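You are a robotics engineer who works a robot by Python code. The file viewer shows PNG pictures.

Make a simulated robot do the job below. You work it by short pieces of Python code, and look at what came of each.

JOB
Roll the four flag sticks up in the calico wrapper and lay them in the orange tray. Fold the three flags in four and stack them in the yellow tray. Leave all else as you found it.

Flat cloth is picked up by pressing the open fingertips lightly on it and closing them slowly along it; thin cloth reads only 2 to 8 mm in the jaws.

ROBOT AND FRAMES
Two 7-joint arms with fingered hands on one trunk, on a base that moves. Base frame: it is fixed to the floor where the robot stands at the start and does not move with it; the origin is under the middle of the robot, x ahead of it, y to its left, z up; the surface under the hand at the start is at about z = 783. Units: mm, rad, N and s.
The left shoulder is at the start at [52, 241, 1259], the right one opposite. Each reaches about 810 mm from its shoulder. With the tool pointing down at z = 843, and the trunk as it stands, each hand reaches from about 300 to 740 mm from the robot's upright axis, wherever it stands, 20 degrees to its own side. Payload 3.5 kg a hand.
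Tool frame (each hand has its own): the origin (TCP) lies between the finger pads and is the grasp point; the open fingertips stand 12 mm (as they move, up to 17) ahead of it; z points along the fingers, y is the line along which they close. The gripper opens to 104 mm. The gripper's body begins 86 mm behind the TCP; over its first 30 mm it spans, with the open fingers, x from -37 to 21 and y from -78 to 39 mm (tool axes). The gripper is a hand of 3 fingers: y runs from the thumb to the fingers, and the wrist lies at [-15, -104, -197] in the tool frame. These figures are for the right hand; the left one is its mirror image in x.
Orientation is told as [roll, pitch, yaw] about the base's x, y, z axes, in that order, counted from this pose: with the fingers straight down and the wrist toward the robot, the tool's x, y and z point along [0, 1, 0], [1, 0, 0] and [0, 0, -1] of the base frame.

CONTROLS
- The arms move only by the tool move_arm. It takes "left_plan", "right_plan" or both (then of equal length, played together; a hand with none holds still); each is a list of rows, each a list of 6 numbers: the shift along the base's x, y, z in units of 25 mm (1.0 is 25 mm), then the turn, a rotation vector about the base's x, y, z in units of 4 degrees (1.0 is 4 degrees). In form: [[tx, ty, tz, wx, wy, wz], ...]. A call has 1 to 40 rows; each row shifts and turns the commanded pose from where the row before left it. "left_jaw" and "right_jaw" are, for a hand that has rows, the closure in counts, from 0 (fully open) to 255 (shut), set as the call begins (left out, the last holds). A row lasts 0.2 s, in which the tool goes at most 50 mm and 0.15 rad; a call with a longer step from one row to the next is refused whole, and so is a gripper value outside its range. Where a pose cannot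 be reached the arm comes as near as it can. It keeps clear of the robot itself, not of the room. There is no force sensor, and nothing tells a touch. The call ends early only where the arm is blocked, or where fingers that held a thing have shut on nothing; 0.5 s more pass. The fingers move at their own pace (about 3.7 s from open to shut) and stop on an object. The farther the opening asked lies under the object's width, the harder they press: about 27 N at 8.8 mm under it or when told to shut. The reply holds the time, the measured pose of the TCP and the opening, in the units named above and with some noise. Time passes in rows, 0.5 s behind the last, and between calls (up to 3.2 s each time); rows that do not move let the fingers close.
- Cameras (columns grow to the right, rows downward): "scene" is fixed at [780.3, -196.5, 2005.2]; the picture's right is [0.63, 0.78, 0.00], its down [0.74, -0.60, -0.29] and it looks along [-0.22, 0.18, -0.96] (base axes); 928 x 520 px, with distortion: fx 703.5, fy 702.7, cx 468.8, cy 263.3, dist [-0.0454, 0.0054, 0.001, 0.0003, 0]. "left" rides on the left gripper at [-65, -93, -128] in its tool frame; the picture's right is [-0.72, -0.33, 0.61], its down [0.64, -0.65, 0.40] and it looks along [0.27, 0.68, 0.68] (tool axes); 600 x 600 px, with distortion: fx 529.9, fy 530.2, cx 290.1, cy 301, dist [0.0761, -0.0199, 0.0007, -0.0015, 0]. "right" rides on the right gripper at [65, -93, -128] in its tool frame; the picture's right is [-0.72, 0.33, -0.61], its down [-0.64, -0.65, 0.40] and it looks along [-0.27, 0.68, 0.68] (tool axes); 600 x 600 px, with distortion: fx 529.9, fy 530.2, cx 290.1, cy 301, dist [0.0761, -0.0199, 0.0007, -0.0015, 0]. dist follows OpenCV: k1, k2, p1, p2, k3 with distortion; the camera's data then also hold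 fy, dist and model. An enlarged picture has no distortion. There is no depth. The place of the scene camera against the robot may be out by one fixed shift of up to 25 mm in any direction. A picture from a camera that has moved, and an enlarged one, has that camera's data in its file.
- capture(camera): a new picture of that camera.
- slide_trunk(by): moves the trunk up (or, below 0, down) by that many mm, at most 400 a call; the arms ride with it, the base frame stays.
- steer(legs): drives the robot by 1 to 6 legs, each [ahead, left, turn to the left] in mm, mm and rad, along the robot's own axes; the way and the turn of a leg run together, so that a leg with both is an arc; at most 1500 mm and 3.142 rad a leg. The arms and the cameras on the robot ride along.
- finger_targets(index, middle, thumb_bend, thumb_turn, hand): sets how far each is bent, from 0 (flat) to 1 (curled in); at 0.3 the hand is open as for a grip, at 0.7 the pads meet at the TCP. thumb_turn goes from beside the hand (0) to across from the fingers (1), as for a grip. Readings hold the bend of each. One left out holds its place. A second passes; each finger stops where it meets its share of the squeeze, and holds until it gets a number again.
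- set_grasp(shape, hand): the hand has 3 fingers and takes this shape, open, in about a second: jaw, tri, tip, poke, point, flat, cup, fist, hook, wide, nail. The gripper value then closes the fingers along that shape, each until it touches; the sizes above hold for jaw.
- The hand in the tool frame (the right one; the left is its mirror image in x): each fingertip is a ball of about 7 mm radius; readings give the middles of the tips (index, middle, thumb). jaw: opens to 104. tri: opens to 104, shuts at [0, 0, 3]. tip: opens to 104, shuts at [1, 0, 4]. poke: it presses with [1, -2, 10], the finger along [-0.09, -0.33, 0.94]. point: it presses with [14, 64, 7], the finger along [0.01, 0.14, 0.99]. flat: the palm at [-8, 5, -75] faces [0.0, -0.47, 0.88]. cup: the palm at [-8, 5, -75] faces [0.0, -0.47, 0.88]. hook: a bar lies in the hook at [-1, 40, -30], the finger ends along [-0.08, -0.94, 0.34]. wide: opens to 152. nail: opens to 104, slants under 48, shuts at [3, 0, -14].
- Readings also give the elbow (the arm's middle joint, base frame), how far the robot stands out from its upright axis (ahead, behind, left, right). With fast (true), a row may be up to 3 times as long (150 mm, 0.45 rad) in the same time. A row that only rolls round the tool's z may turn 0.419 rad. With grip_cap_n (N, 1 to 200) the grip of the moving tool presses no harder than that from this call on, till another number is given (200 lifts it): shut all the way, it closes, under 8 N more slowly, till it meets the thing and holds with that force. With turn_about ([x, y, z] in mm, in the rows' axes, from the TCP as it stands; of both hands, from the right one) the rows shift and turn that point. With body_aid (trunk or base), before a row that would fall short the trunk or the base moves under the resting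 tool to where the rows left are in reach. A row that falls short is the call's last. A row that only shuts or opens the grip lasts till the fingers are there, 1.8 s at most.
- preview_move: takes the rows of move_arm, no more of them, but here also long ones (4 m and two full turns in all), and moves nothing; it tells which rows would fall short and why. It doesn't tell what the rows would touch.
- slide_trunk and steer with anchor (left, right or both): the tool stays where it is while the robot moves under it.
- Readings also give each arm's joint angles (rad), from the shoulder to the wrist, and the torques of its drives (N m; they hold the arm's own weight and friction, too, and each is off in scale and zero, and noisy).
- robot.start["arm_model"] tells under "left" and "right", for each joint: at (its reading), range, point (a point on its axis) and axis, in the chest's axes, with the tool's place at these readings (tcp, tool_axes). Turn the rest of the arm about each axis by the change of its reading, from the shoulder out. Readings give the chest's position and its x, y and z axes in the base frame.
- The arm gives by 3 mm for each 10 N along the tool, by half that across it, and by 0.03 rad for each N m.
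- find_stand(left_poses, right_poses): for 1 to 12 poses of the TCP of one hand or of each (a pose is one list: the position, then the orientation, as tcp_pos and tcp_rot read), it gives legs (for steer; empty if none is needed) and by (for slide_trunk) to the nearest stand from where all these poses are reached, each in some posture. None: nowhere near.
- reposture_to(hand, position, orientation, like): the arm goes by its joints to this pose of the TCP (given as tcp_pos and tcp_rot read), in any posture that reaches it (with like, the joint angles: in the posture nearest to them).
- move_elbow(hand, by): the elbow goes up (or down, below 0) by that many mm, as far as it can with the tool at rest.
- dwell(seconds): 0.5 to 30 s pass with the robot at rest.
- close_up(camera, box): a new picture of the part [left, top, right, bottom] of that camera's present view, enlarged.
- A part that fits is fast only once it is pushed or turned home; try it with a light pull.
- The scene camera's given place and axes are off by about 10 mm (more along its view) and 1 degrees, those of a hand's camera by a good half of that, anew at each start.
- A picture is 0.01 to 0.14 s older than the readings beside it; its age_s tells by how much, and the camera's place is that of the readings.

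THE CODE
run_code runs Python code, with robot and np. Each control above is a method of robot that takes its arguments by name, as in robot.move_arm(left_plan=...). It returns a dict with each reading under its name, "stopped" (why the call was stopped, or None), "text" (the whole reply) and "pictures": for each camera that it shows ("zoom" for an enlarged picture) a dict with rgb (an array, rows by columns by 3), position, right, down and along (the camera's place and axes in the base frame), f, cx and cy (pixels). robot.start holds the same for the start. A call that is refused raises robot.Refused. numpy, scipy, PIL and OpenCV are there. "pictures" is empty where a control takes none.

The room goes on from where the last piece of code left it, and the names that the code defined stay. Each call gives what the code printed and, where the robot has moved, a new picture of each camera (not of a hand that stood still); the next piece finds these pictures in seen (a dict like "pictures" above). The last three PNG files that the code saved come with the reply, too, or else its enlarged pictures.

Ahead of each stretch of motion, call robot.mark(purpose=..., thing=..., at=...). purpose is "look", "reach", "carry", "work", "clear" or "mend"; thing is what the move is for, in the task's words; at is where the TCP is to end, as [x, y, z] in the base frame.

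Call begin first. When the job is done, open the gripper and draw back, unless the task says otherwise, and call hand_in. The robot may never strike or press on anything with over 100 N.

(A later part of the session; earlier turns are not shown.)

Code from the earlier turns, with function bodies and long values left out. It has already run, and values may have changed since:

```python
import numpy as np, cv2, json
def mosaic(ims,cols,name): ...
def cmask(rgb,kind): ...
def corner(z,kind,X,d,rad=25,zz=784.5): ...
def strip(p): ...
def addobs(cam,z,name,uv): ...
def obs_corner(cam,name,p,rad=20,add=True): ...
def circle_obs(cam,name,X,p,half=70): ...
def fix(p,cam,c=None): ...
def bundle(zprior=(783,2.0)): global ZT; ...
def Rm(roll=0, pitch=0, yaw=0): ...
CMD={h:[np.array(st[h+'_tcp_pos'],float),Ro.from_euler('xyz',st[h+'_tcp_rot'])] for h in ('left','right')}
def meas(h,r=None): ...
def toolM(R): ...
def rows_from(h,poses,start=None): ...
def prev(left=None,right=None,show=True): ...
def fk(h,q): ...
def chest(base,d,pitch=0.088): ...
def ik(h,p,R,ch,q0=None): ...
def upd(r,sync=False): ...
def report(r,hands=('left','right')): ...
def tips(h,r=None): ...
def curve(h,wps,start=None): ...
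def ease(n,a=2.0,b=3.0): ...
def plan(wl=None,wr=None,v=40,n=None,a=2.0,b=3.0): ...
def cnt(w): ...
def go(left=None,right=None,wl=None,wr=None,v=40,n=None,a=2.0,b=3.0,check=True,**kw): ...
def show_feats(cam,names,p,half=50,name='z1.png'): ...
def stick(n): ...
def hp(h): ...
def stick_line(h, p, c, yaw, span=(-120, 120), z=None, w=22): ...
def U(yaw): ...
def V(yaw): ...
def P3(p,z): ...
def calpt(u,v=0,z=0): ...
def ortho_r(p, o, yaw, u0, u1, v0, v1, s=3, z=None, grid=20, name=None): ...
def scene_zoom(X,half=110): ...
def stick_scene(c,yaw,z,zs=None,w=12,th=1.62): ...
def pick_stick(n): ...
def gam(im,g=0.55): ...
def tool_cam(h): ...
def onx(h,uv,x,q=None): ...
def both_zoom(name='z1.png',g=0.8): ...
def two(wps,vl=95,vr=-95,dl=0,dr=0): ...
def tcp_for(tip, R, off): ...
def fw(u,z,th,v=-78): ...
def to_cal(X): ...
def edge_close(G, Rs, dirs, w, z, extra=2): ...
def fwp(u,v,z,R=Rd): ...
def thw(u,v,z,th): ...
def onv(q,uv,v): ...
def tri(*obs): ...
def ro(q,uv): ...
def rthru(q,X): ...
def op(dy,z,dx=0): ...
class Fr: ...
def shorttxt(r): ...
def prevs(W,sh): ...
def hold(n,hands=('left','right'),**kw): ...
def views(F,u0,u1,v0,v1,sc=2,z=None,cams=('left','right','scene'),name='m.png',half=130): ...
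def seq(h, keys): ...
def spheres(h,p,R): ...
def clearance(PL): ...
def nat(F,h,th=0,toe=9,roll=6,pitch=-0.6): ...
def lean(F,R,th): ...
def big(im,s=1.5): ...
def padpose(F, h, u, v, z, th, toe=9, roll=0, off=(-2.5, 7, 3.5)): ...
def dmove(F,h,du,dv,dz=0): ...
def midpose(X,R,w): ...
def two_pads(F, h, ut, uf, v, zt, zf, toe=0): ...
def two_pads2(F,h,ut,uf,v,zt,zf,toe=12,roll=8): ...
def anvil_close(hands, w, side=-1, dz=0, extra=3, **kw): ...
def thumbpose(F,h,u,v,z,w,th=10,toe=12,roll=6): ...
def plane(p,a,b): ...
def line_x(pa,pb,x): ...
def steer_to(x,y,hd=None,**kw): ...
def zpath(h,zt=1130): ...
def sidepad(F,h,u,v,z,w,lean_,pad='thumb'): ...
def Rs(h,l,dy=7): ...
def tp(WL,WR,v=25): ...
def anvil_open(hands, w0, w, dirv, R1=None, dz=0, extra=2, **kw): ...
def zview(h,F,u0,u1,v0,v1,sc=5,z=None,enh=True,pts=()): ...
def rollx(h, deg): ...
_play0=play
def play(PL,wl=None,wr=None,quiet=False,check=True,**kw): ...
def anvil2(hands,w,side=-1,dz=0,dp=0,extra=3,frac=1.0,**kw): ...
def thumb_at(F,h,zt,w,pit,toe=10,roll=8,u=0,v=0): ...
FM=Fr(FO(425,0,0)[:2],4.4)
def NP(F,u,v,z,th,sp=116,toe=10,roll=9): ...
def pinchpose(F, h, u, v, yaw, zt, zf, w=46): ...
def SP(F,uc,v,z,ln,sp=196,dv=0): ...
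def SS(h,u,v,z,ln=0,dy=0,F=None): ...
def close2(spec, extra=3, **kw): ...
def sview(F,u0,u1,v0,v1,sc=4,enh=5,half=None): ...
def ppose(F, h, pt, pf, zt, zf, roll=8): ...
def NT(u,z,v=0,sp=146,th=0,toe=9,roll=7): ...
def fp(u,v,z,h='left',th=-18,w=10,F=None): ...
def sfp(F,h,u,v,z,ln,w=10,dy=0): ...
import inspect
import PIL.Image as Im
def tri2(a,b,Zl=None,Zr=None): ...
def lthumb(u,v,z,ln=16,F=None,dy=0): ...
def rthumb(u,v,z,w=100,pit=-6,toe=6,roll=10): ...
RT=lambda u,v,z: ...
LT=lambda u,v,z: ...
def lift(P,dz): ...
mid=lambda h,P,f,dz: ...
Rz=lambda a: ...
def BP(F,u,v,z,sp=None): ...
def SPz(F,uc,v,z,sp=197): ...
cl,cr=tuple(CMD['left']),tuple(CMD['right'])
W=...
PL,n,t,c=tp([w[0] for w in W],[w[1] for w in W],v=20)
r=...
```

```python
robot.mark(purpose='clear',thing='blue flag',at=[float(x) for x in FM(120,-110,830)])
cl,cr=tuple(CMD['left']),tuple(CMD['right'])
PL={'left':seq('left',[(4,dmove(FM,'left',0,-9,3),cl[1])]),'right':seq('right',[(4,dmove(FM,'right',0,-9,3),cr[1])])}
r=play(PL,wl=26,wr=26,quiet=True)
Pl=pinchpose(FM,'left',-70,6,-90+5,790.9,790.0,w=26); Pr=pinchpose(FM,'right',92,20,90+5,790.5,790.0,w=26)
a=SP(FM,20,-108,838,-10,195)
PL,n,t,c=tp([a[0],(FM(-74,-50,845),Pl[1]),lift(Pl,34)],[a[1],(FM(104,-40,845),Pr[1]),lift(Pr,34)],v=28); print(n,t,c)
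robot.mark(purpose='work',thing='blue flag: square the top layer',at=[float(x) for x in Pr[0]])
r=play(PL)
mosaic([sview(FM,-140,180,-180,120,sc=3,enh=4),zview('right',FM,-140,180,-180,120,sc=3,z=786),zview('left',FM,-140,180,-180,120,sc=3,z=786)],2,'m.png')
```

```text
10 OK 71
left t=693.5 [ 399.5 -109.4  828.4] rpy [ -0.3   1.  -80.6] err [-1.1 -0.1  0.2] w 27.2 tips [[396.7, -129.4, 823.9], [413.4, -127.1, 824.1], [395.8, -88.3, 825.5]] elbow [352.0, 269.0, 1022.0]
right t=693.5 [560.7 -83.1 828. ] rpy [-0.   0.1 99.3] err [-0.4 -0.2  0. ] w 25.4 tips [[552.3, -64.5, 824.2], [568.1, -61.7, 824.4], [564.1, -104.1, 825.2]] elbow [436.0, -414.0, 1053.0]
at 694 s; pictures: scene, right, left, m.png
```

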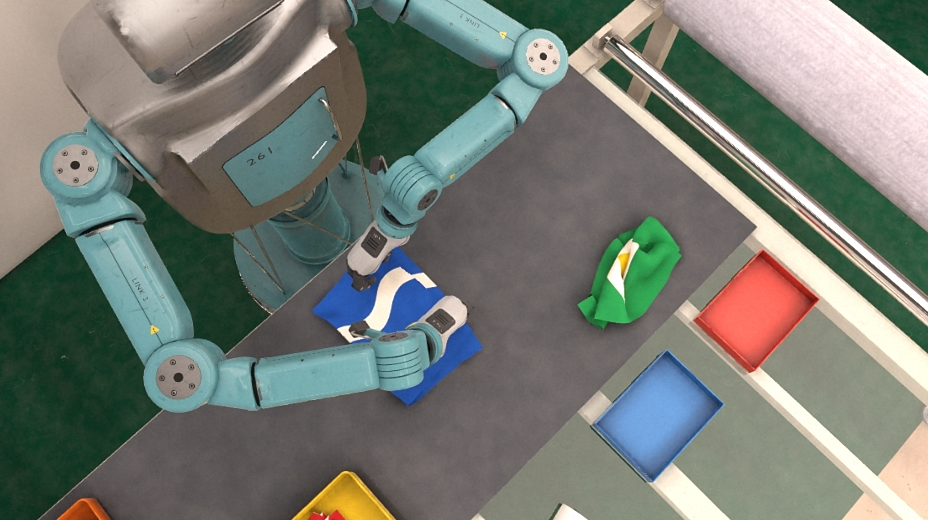

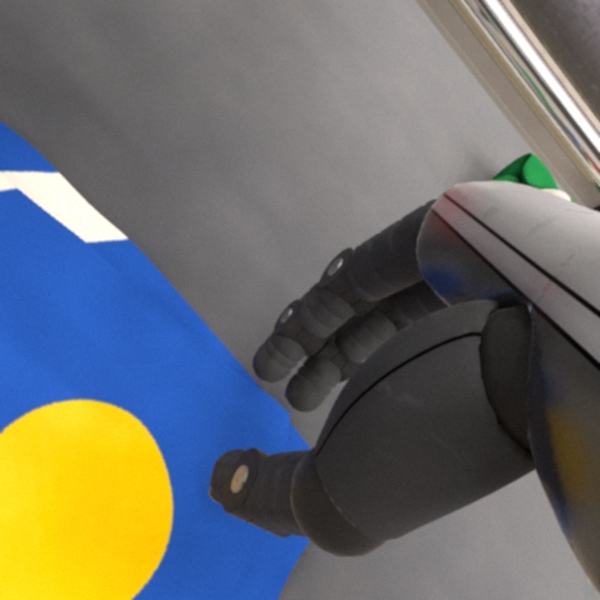

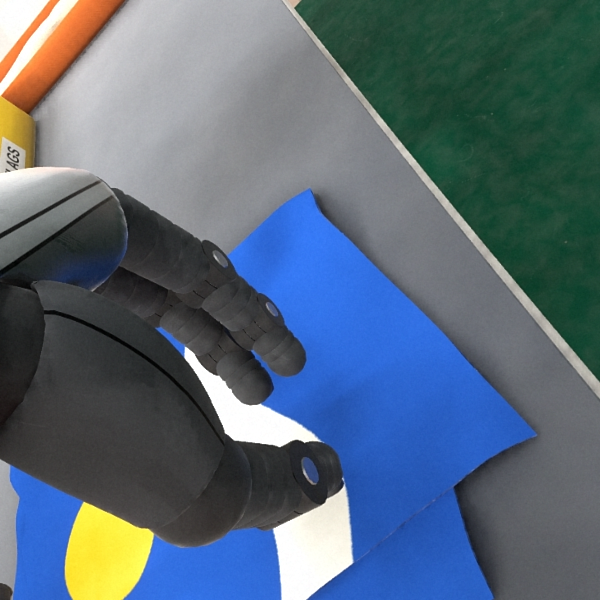

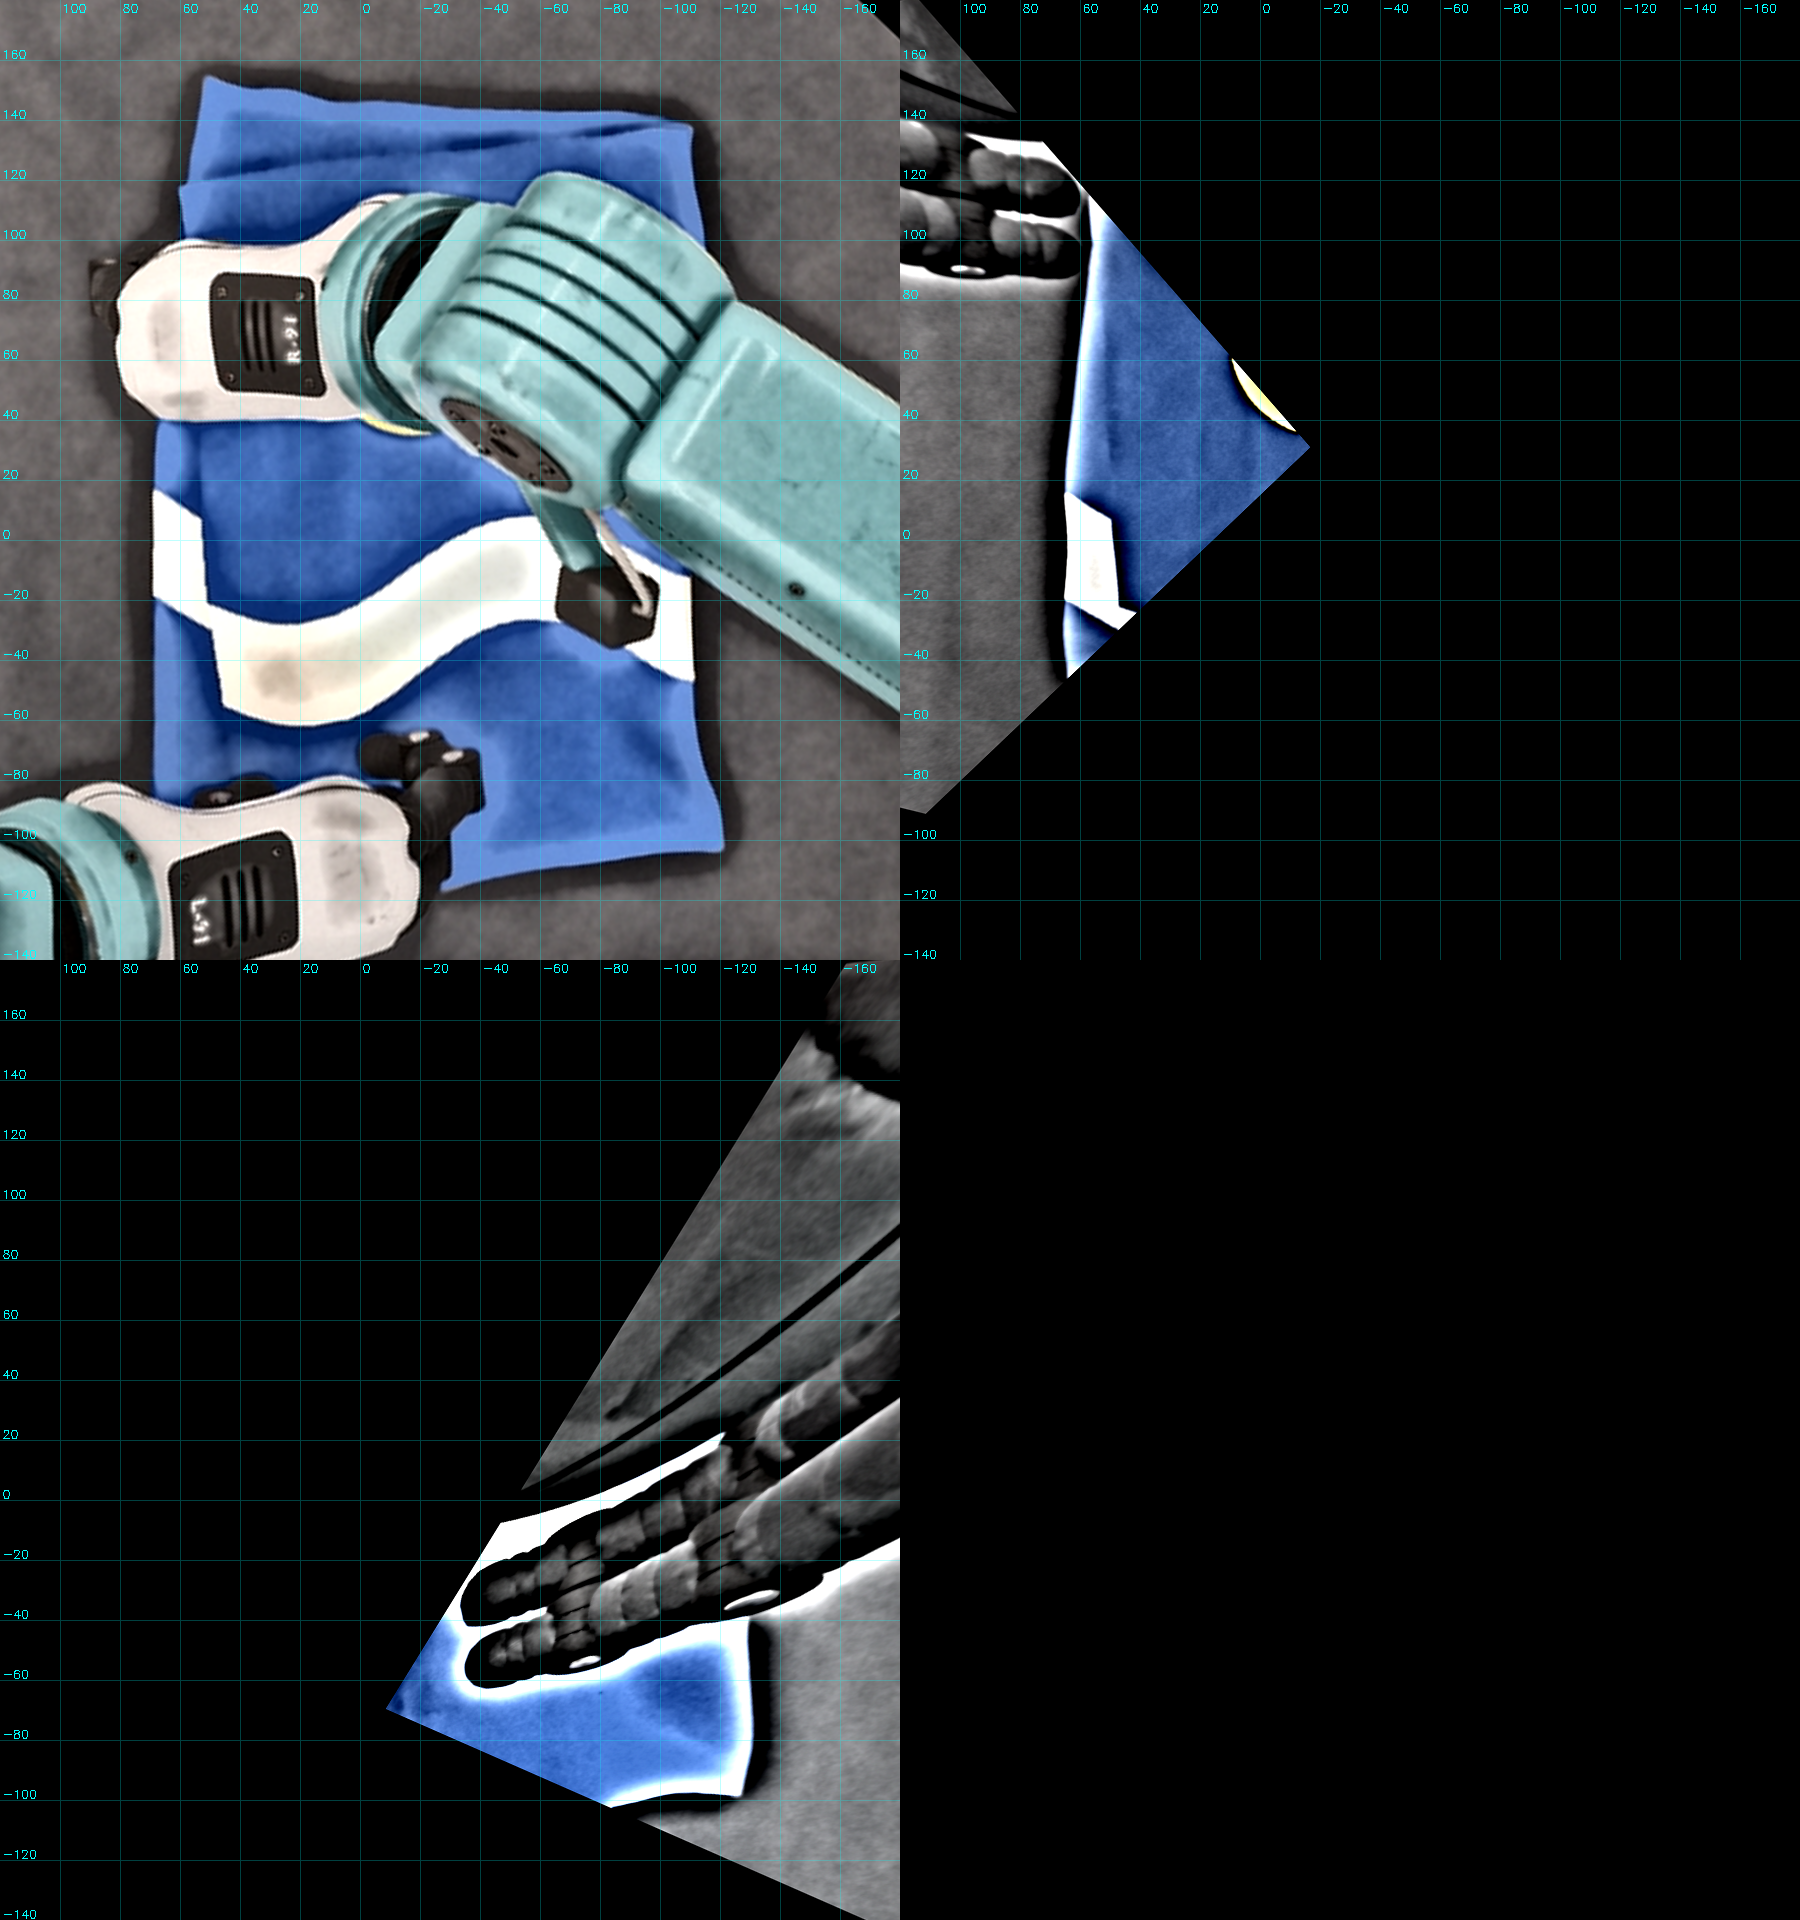

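```python
def rotabout(P,C,a,dz=0):
    Q=Rz(a); c=np.array([C[0],C[1],0.]); p=np.array(P[0],float); z=p[2]; q=c+Q.apply([p[0]-c[0],p[1]-c[1],0]); q[2]=z+dz; return (q,Q*P[1])
Pl=pinchpose(FM,'left',-70,6,-90+5,791.6,790.6,w=26); Pr=pinchpose(FM,'right',92,20,90+5,791.0,790.4,w=26)
r=go(left=[Pl],right=[Pr],v=14)
for h in ('left','right'): print(r[h+'_fingertips'],[FM.inv(t).round(1) for t in tips(h)])
```

```text
left t=694.7 [ 399.7 -110.   796.3] rpy [ -0.3   0.9 -80.6] err [-0.9 -0.7  1.5] w 27.2 tips [[397.1, -130.0, 792.3], [413.6, -127.7, 792.0], [396.0, -88.9, 793.3]] elbow [344.0, 267.0, 1005.0]
right t=694.7 [561.2 -82.3 795.7] rpy [ 0.   0.  99.3] err [0.1 0.6 1.3] w 25.6 tips [[552.8, -63.7, 791.9], [568.6, -60.9, 792.1], [564.6, -103.3, 792.9]] elbow [431.0, -407.0, 1035.0]
[[-5.8, 19.4, 3.7], [10.8, 19.8, 3.9], [-0.2, -21.4, 3.3]] [array([-75.1, -14.4, 792.3]), array([-58.5, -13.4, 792. ]), array([-73. ,  26.7, 793.3])]
[[5.3, 19.7, 3.8], [-10.8, 19.9, 3.6], [0.0, -21.3, 2.8]] [array([ 85.2,  39.8, 791.9]), array([101.2,  41.3, 792.1]), array([ 9.400e+01, -6.000e-01,  7.929e+02])]
at 695 s; pictures: scene, right, left
```

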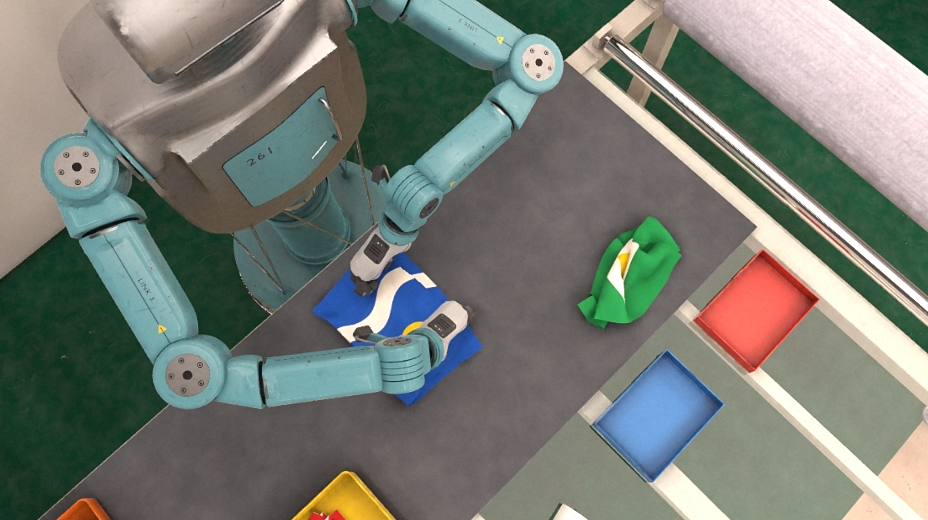

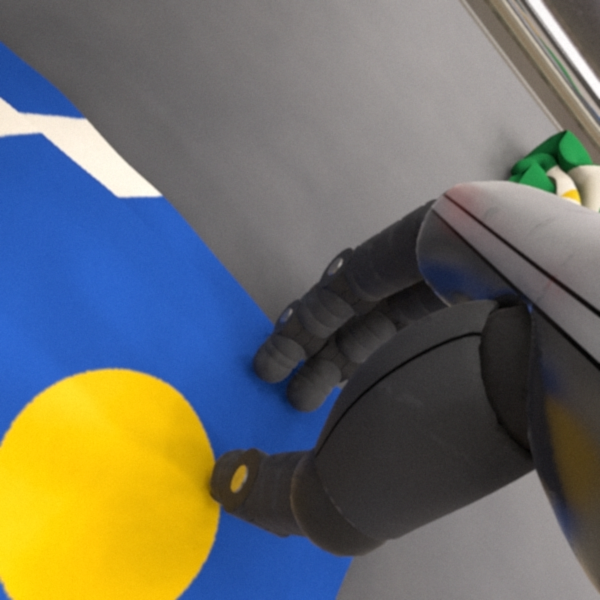

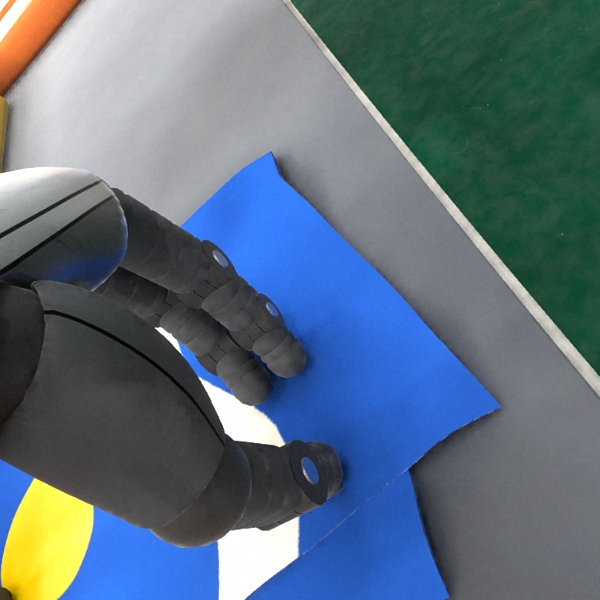

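```python
C=FM(20,-118,0)
PL={'left':[rotabout(Pl,C,-11.5*s) for s in ease(9,2,2)],'right':[rotabout(Pr,C,-11.5*s) for s in ease(9,2,2)]}
r=play(PL)
for h in ('left','right'): print([FM.inv(t).round(1) for t in tips(h)])
mosaic([sview(FM,-140,180,-150,100,sc=3,enh=4),zview('right',FM,-140,180,-150,100,sc=3,z=786)],2,'m.png')
```

```text
left t=697.0 [424.5 -92.  795.8] rpy [ -0.2   0.8 -92.1] err [-1.4 -0.2  1. ] w 21.6 tips [[418.1, -107.2, 792.6], [434.9, -110.2, 792.6], [424.7, -77.4, 793.3]] elbow [351.0, 271.0, 1024.0]
right t=697.0 [588.3 -97.5 795.7] rpy [-0.   0.3 87.7] err [-0.1  0.5  1.3] w 25.6 tips [[583.8, -77.6, 791.8], [599.9, -78.1, 792.0], [587.5, -118.8, 793.0]] elbow [430.0, -419.0, 1038.0]
[array([-52.4,   6.7, 792.6]), array([-35.9,   2.4, 792.6]), array([-43.5,  36. , 793.3])]
[array([115.1,  23.5, 791.8]), array([131.1,  21.8, 792. ]), array([115.6, -17.8, 793. ])]
at 697 s; pictures: scene, right, left, m.png
```

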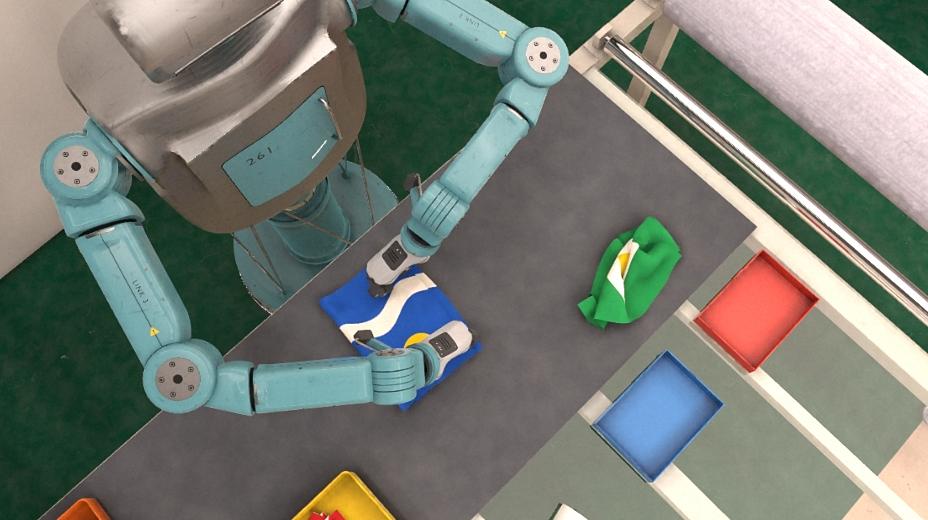

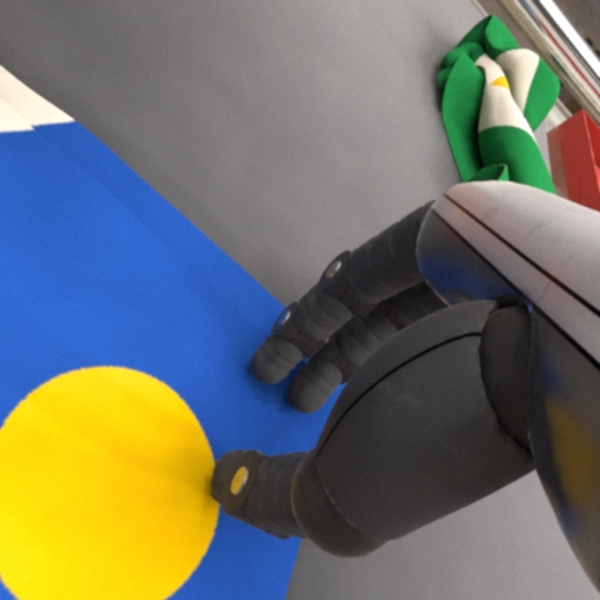

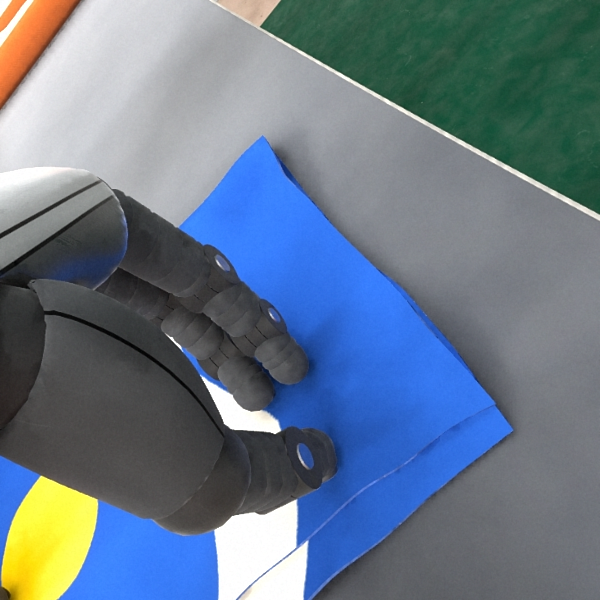

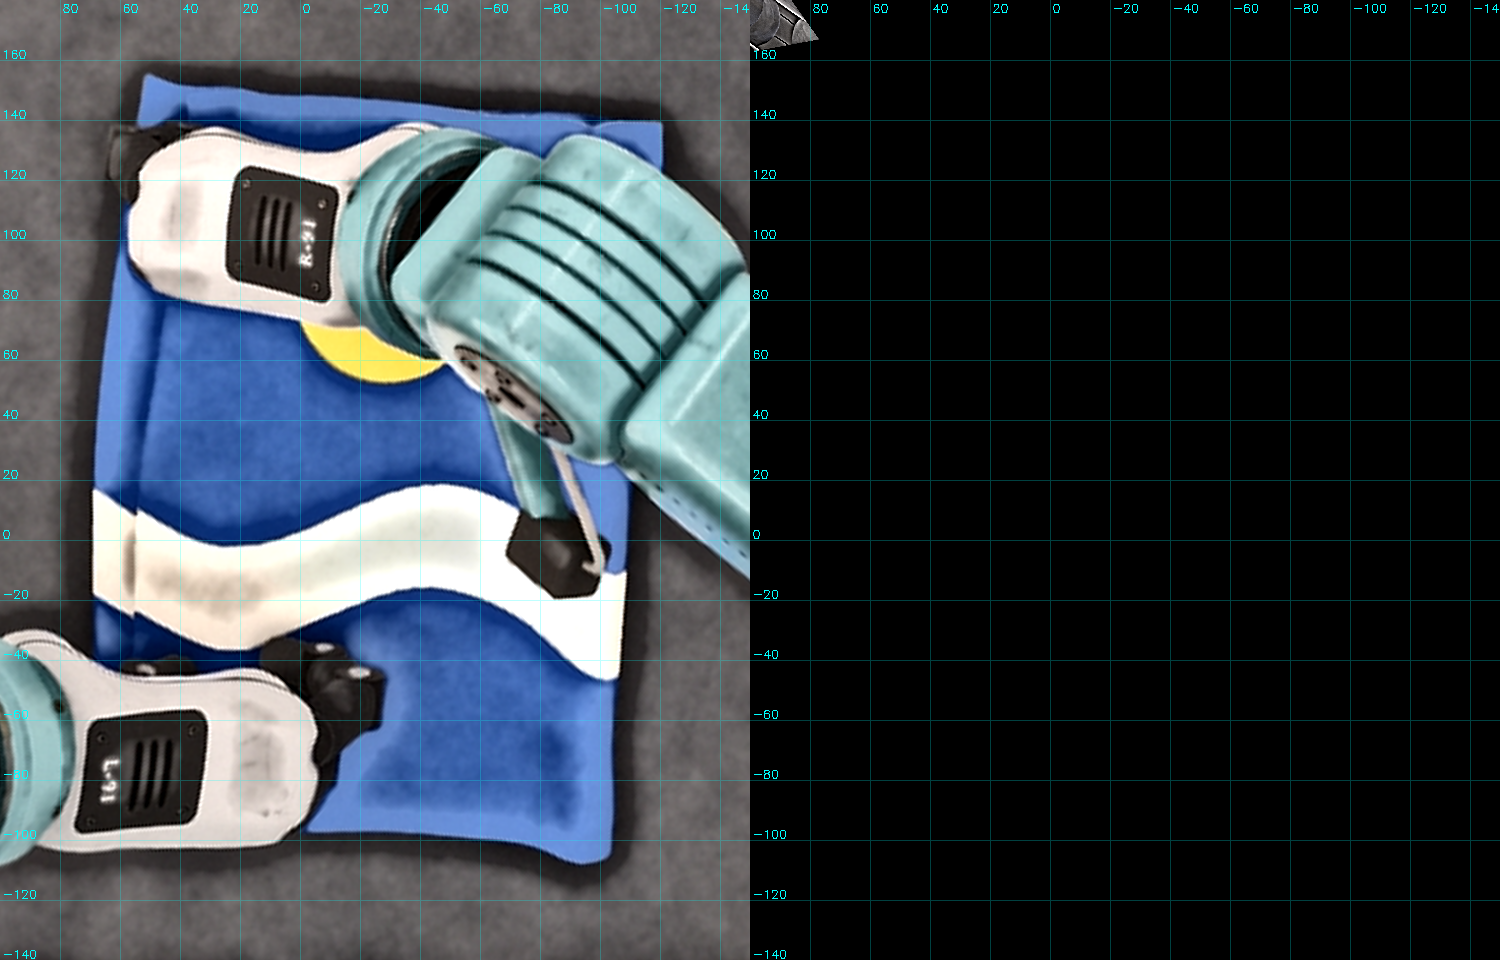

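```python
dvv=FM(0,-4,0)-FM(0,0,0)
e=[rotabout(P,C,-13.5) for P in (Pl,Pr)]; e=[(p+dvv,R) for p,R in e]
PL={'left':seq('left',[(3,*e[0]),(2,*e[0])]),'right':seq('right',[(3,*e[1]),(2,*e[1])])}
r=play(PL,quiet=True)
robot.mark(purpose='reach',thing='blue flag: second fold line',at=[float(x) for x in FM(30,-95,797)])
r=play({'left':seq('left',[(2,*lift(e[0],16))]),'right':seq('right',[(2,*lift(e[1],16))])},quiet=True)
hl,hr=NP(FM,22,-25,872,0,sp=170)
ml=(FM(-30,70,860),Rz(40)*e[0][1]); mr=(FM(85,-75,860),Rz(-38)*e[1][1])
PL,n,t,c=tp([ml,hl],[mr,hr],v=32); print(n,t,clearance(PL))
if t=='OK' and c>5: r=play(PL,wl=53,wr=53)
mosaic([sview(FM,-140,180,-150,100,sc=3,enh=4),zview('left',FM,-140,180,-150,100,sc=3,z=786),zview('right',FM,-140,180,-150,100,sc=3,z=786)],3,'m.png')
```

```text
19 OK [72, 76, 82, 89, 93, 97, 99, 99, 99, 98, 98, 99, 101, 105, 100, 87, 78, 73, 71]
left t=704.2 [487.6 -48.3 872.4] rpy [-9.2 -0.2 -5.6] err [-0.6  0.1  0.4] w 51.4 tips [[520.2, -58.3, 870.3], [522.3, -41.5, 866.3], [453.6, -45.4, 869.5]] elbow [341.0, 279.0, 1013.0]
right t=704.2 [ 501.1 -218.1  872.7] rpy [ 9.1  0.  14.6] err [-0.1 -0.2  0.7] w 51.2 tips [[531.1, -203.5, 869.3], [535.9, -219.9, 866.8], [467.2, -226.1, 869.6]] elbow [362.0, -564.0, 1068.0]
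at 704 s; pictures: scene, right, left
```

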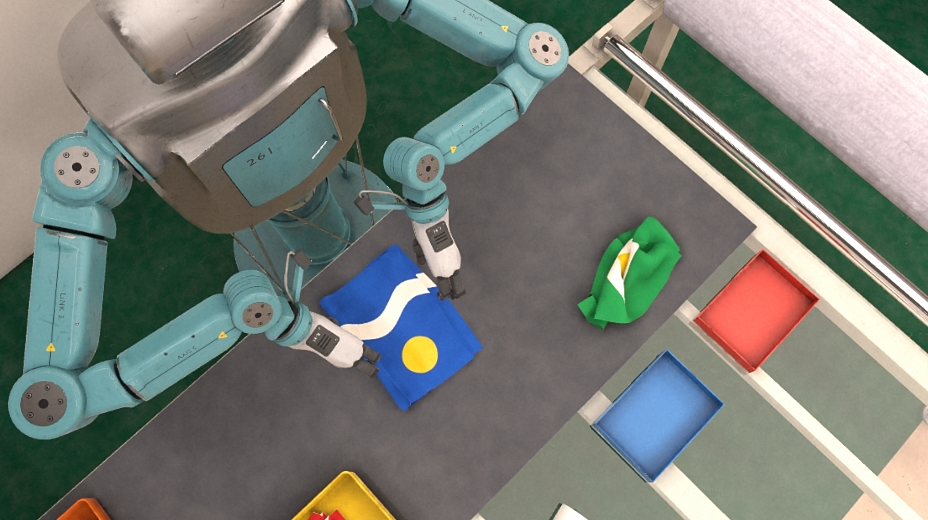

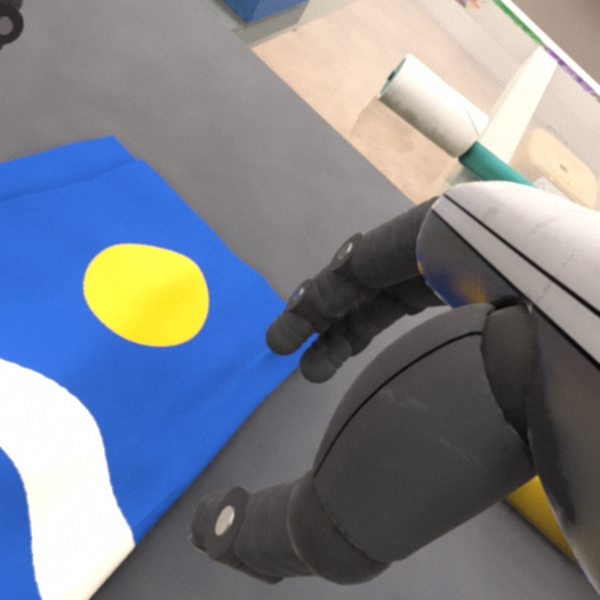

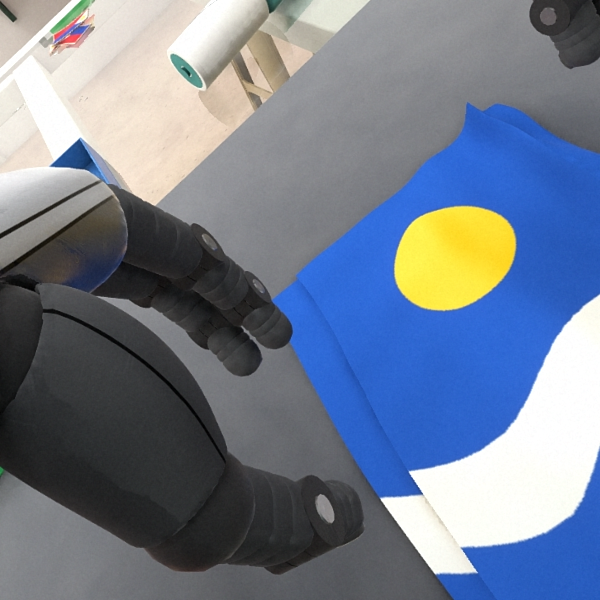

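```python
ims=[sview(FM,-130,180,-150,100,sc=2.6,enh=4),zview('left',FM,-130,180,-150,100,sc=2.6,z=786),zview('right',FM,-130,180,-150,100,sc=2.6,z=786)]
print([i.shape for i in ims])
Im.fromarray(np.hstack(ims)).save('m2.png')
```

```text
[(807, 651, 3), (807, 651, 3), (807, 651, 3)]
at 704 s; pictures: m2.png
```

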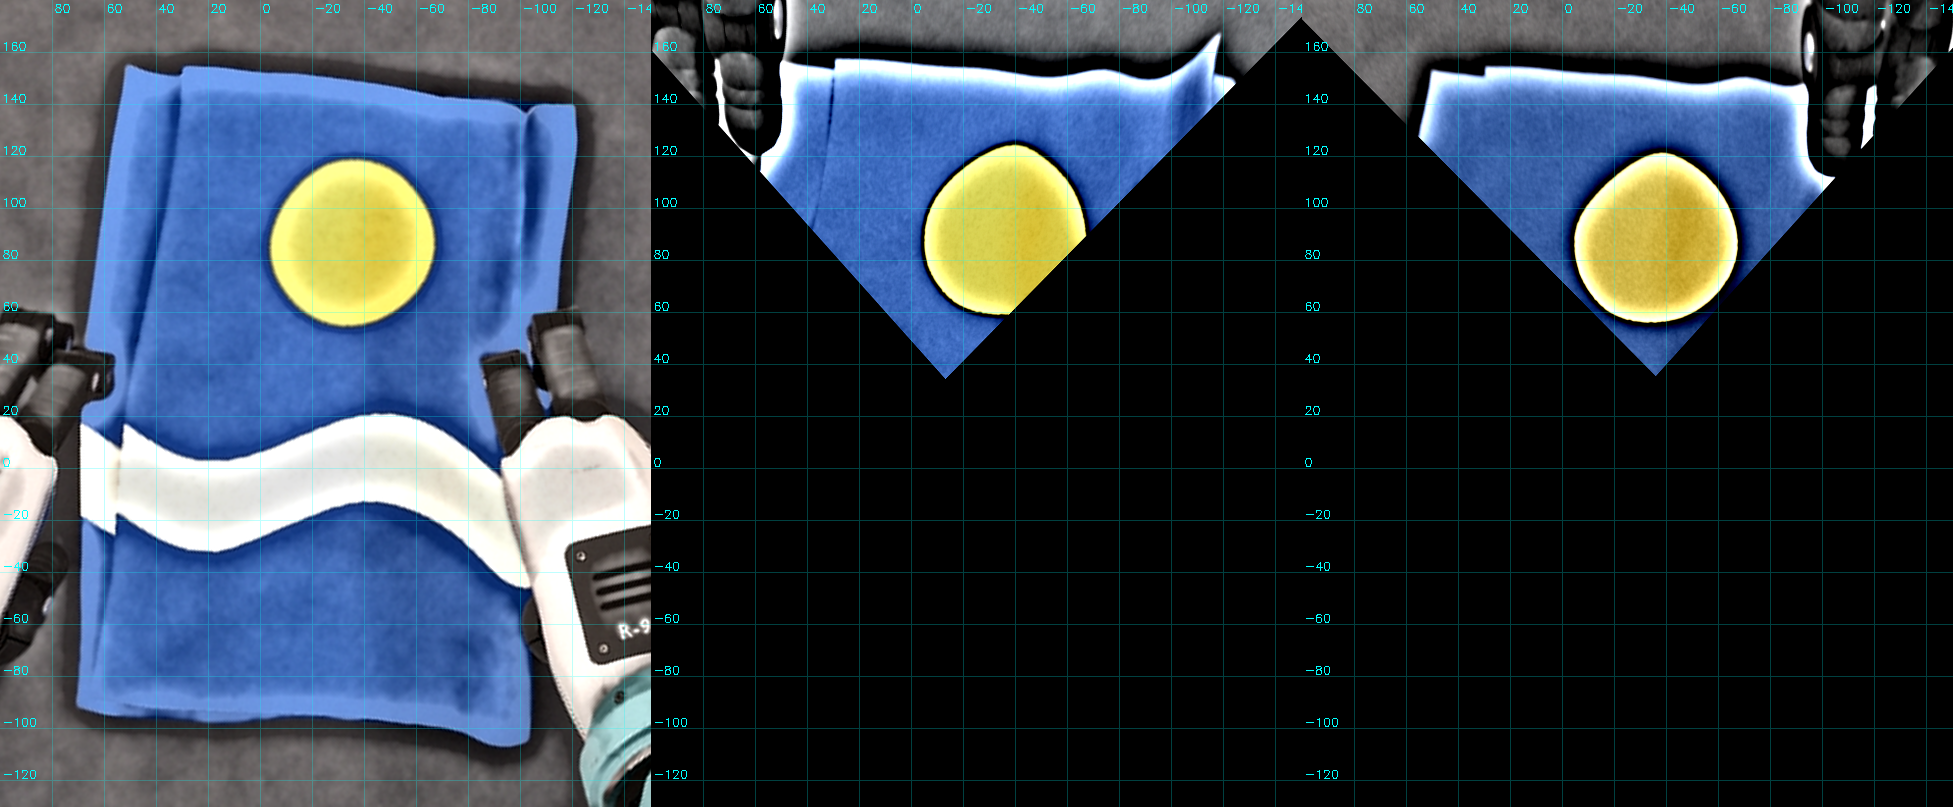

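```python
tl,fl=(4,56),(70,47); tr,fr=(-8,-101),(58,-106)
Pl,wl=ppose(FM,'left',tl,fl,790.2,789.2); Pr,wr=ppose(FM,'right',tr,fr,790.8,790.0); print(wl,wr)
r=go(left=[lift(Pl,22)],right=[lift(Pr,22)],v=20)
pts=[tl,fl,tr,fr]
ims=[zview('left',FM,-30,110,-10,90,sc=6,z=785.5,pts=pts),zview('right',FM,-40,100,-140,-40,sc=6,z=787,pts=pts),zview('right',FM,-30,110,-10,90,sc=6,z=785.5,pts=pts)]
Im.fromarray(np.hstack(ims)).save('m2.png')
```

```text
51.19627082262737 50.768675488322884
left t=705.6 [501.5 -61.  816. ] rpy [ -8.1  -1.  -13.1] err [-1.1 -0.4 -0.1] w 51.4 tips [[532.5, -75.1, 814.2], [536.8, -58.7, 810.6], [468.3, -53.7, 812.6]] elbow [332.0, 274.0, 992.0]
right t=705.6 [ 502.6 -206.1  817.1] rpy [ 8.2 -1.2  9.6] err [-0.2  0.1  0.3] w 51.2 tips [[533.8, -194.2, 814.3], [537.2, -211.0, 812.0], [468.2, -211.2, 813.2]] elbow [365.0, -543.0, 1030.0]
at 706 s; pictures: scene, right, left, m2.png
```

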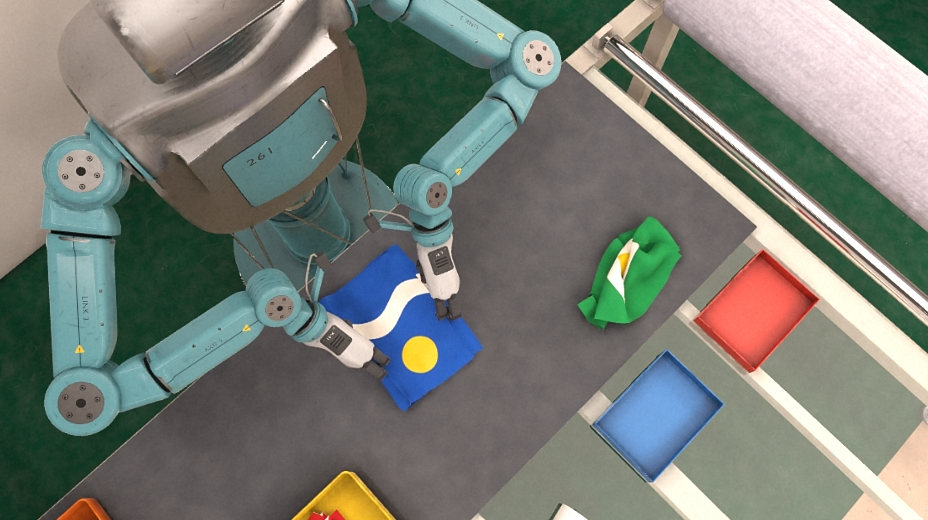

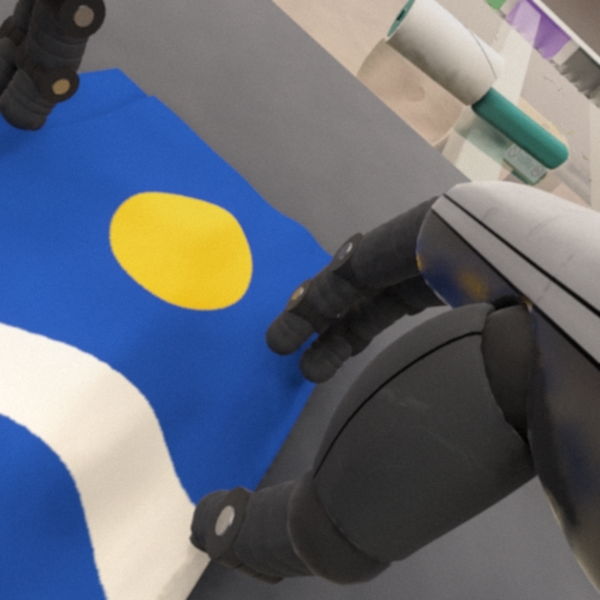

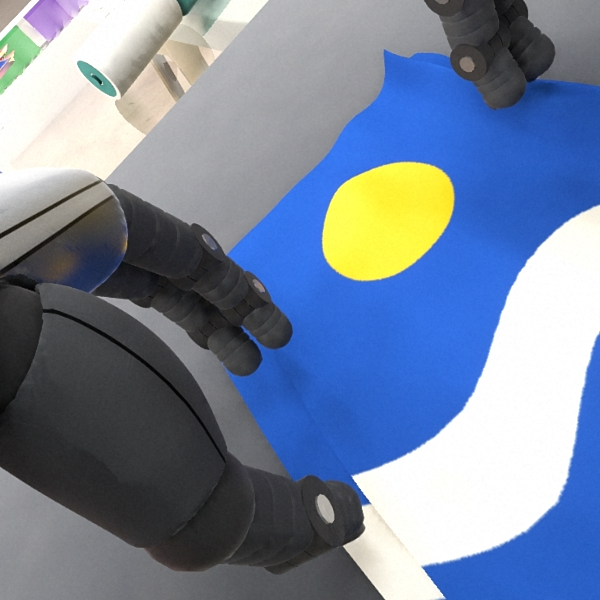

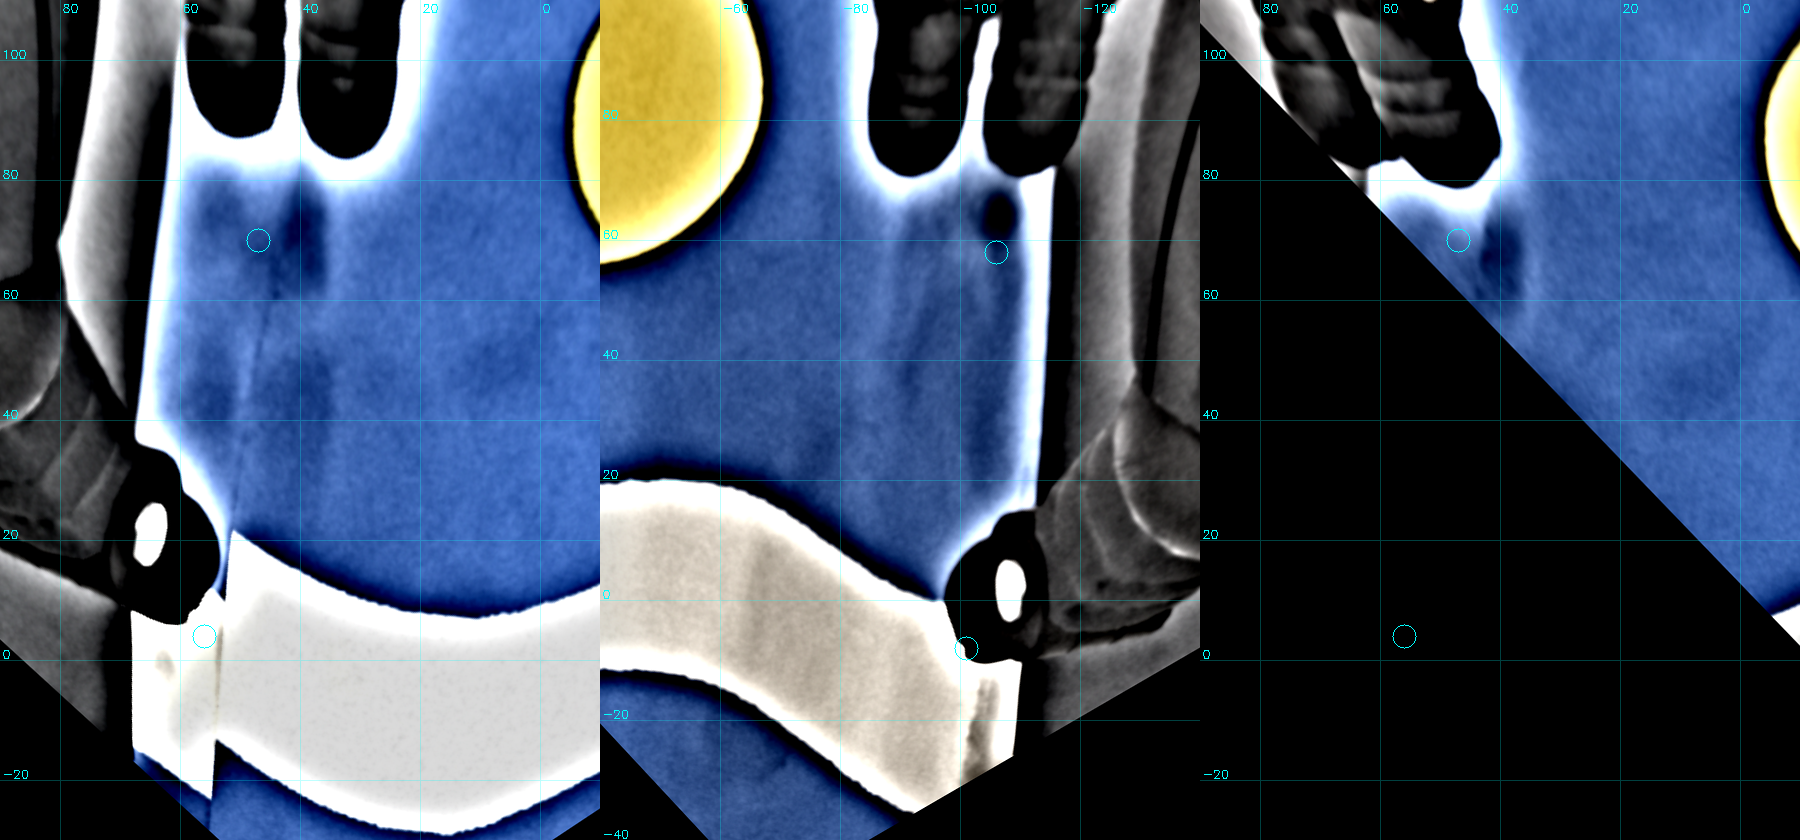

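```python
tl,fl=(7,58.5),(73,51); tr,fr=(-9,-100),(57,-105)
Pl,wl=ppose(FM,'left',tl,fl,790.4,789.0); Pr,wr=ppose(FM,'right',tr,fr,790.8,789.8)
r=go(left=[Pl],right=[Pr],v=10)
for h in ('left','right'): print(r[h+'_fingertips'],[FM.inv(t).round(1) for t in tips(h)])
```

```text
left t=707.0 [504.9 -57.4 796.1] rpy [ -7.9  -0.7 -11.6] err [-0.6 -0.2  2. ] w 51.8 tips [[536.3, -70.7, 794.1], [540.2, -54.6, 792.8], [469.8, -50.6, 792.6]] elbow [328.0, 273.0, 987.0]
right t=707.0 [ 502.2 -204.6  796.4] rpy [ 7.8 -1.1  9.7] err [0.4 0.7 1.7] w 51.6 tips [[533.4, -192.7, 793.5], [536.8, -209.5, 791.3], [467.8, -209.7, 792.6]] elbow [365.0, -539.0, 1024.0]
[[-6.3, 33.4, 3.3], [10.3, 34.0, 2.3], [0.0, -35.8, 3.1]] [array([ 68.2,  34.1, 794.1]), array([ 73.4,  49.8, 792.8]), array([  3.5,  59.2, 792.6])]
[[5.9, 32.7, 4.4], [-11.3, 33.2, 4.2], [0.3, -34.8, 3.2]] [array([ 56. , -87.4, 793.5]), array([  58.1, -104.3,  791.3]), array([-10.7, -99.3, 792.6])]
at 707 s; pictures: scene, right, left
```

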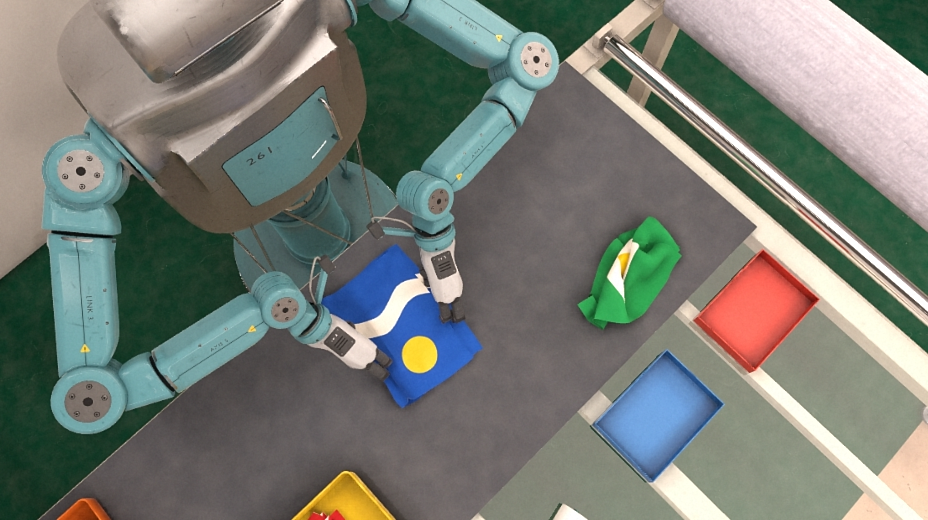

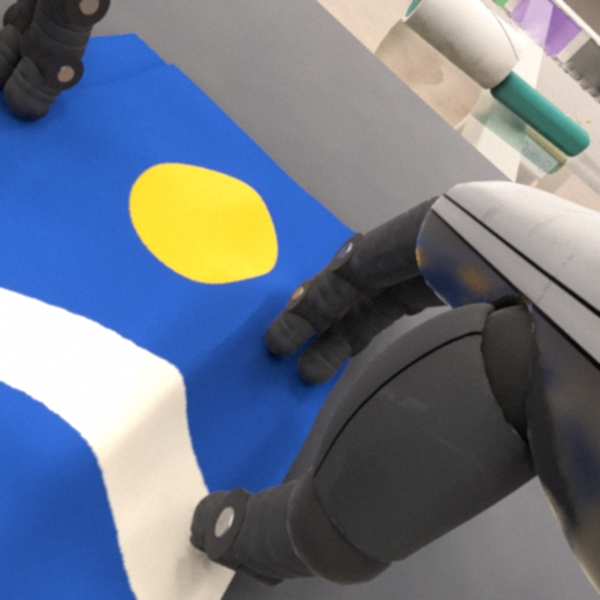

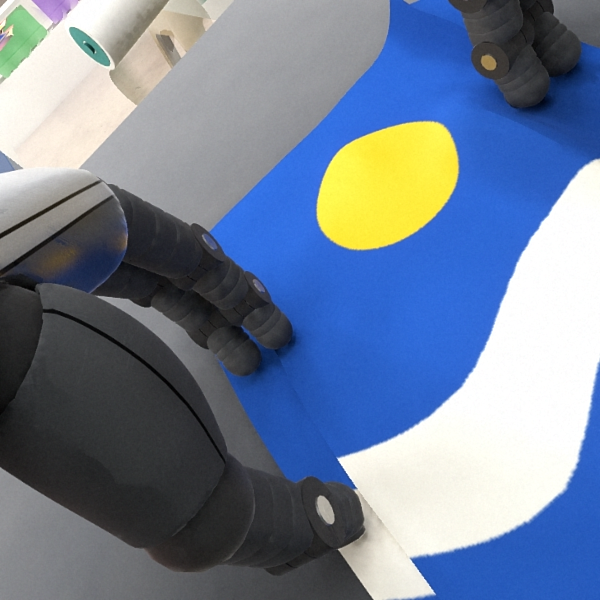

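```python
assert '**kw' in inspect.getsource(_play0)
before=sview(FM,-130,180,-150,100,sc=3,enh=3)
r=close2({'left':(52,0,0.2,0,0),'right':(52,0,0,0.3,0.3)},grip_cap_n=15)
for h in ('left','right'): print(r[h+'_fingertips'],[FM.inv(t).round(1) for t in tips(h)])
Im.fromarray(np.hstack([before,sview(FM,-130,180,-150,100,sc=3,enh=3)])).save('m2.png')
```

```text
left t=710.2 [504.4 -57.9 796.3] rpy [ -8.   -0.6 -11.6] err [-1.1 -0.7  2. ] w 0.0 tips [[508.4, -66.2, 791.7], [515.4, -50.2, 792.6], [495.7, -56.6, 793.8]] elbow [328.0, 273.0, 987.0]
right t=710.2 [ 501.8 -204.4  796.2] rpy [ 7.9 -0.7  9.8] err [0.  0.9 1.5] w 2.0 tips [[500.4, -193.9, 794.6], [515.6, -213.4, 792.3], [496.8, -207.2, 794.6]] elbow [365.0, -539.0, 1024.0]
[[-6.6, 5.5, 5.6], [10.2, 9.2, 2.4], [-0.1, -8.8, 2.5]] [array([ 40.7,  40.7, 791.7]), array([ 49. ,  56.1, 792.6]), array([ 28.9,  51.3, 793.8])]
[[10.3, 0.4, 3.1], [-11.7, 12.0, 2.5], [-2.1, -5.4, 1.3]] [array([ 23. , -86. , 794.6]), array([  36.6, -106.7,  792.3]), array([ 18.4, -99. , 794.6])]
at 711 s; pictures: scene, right, left, m2.png
```

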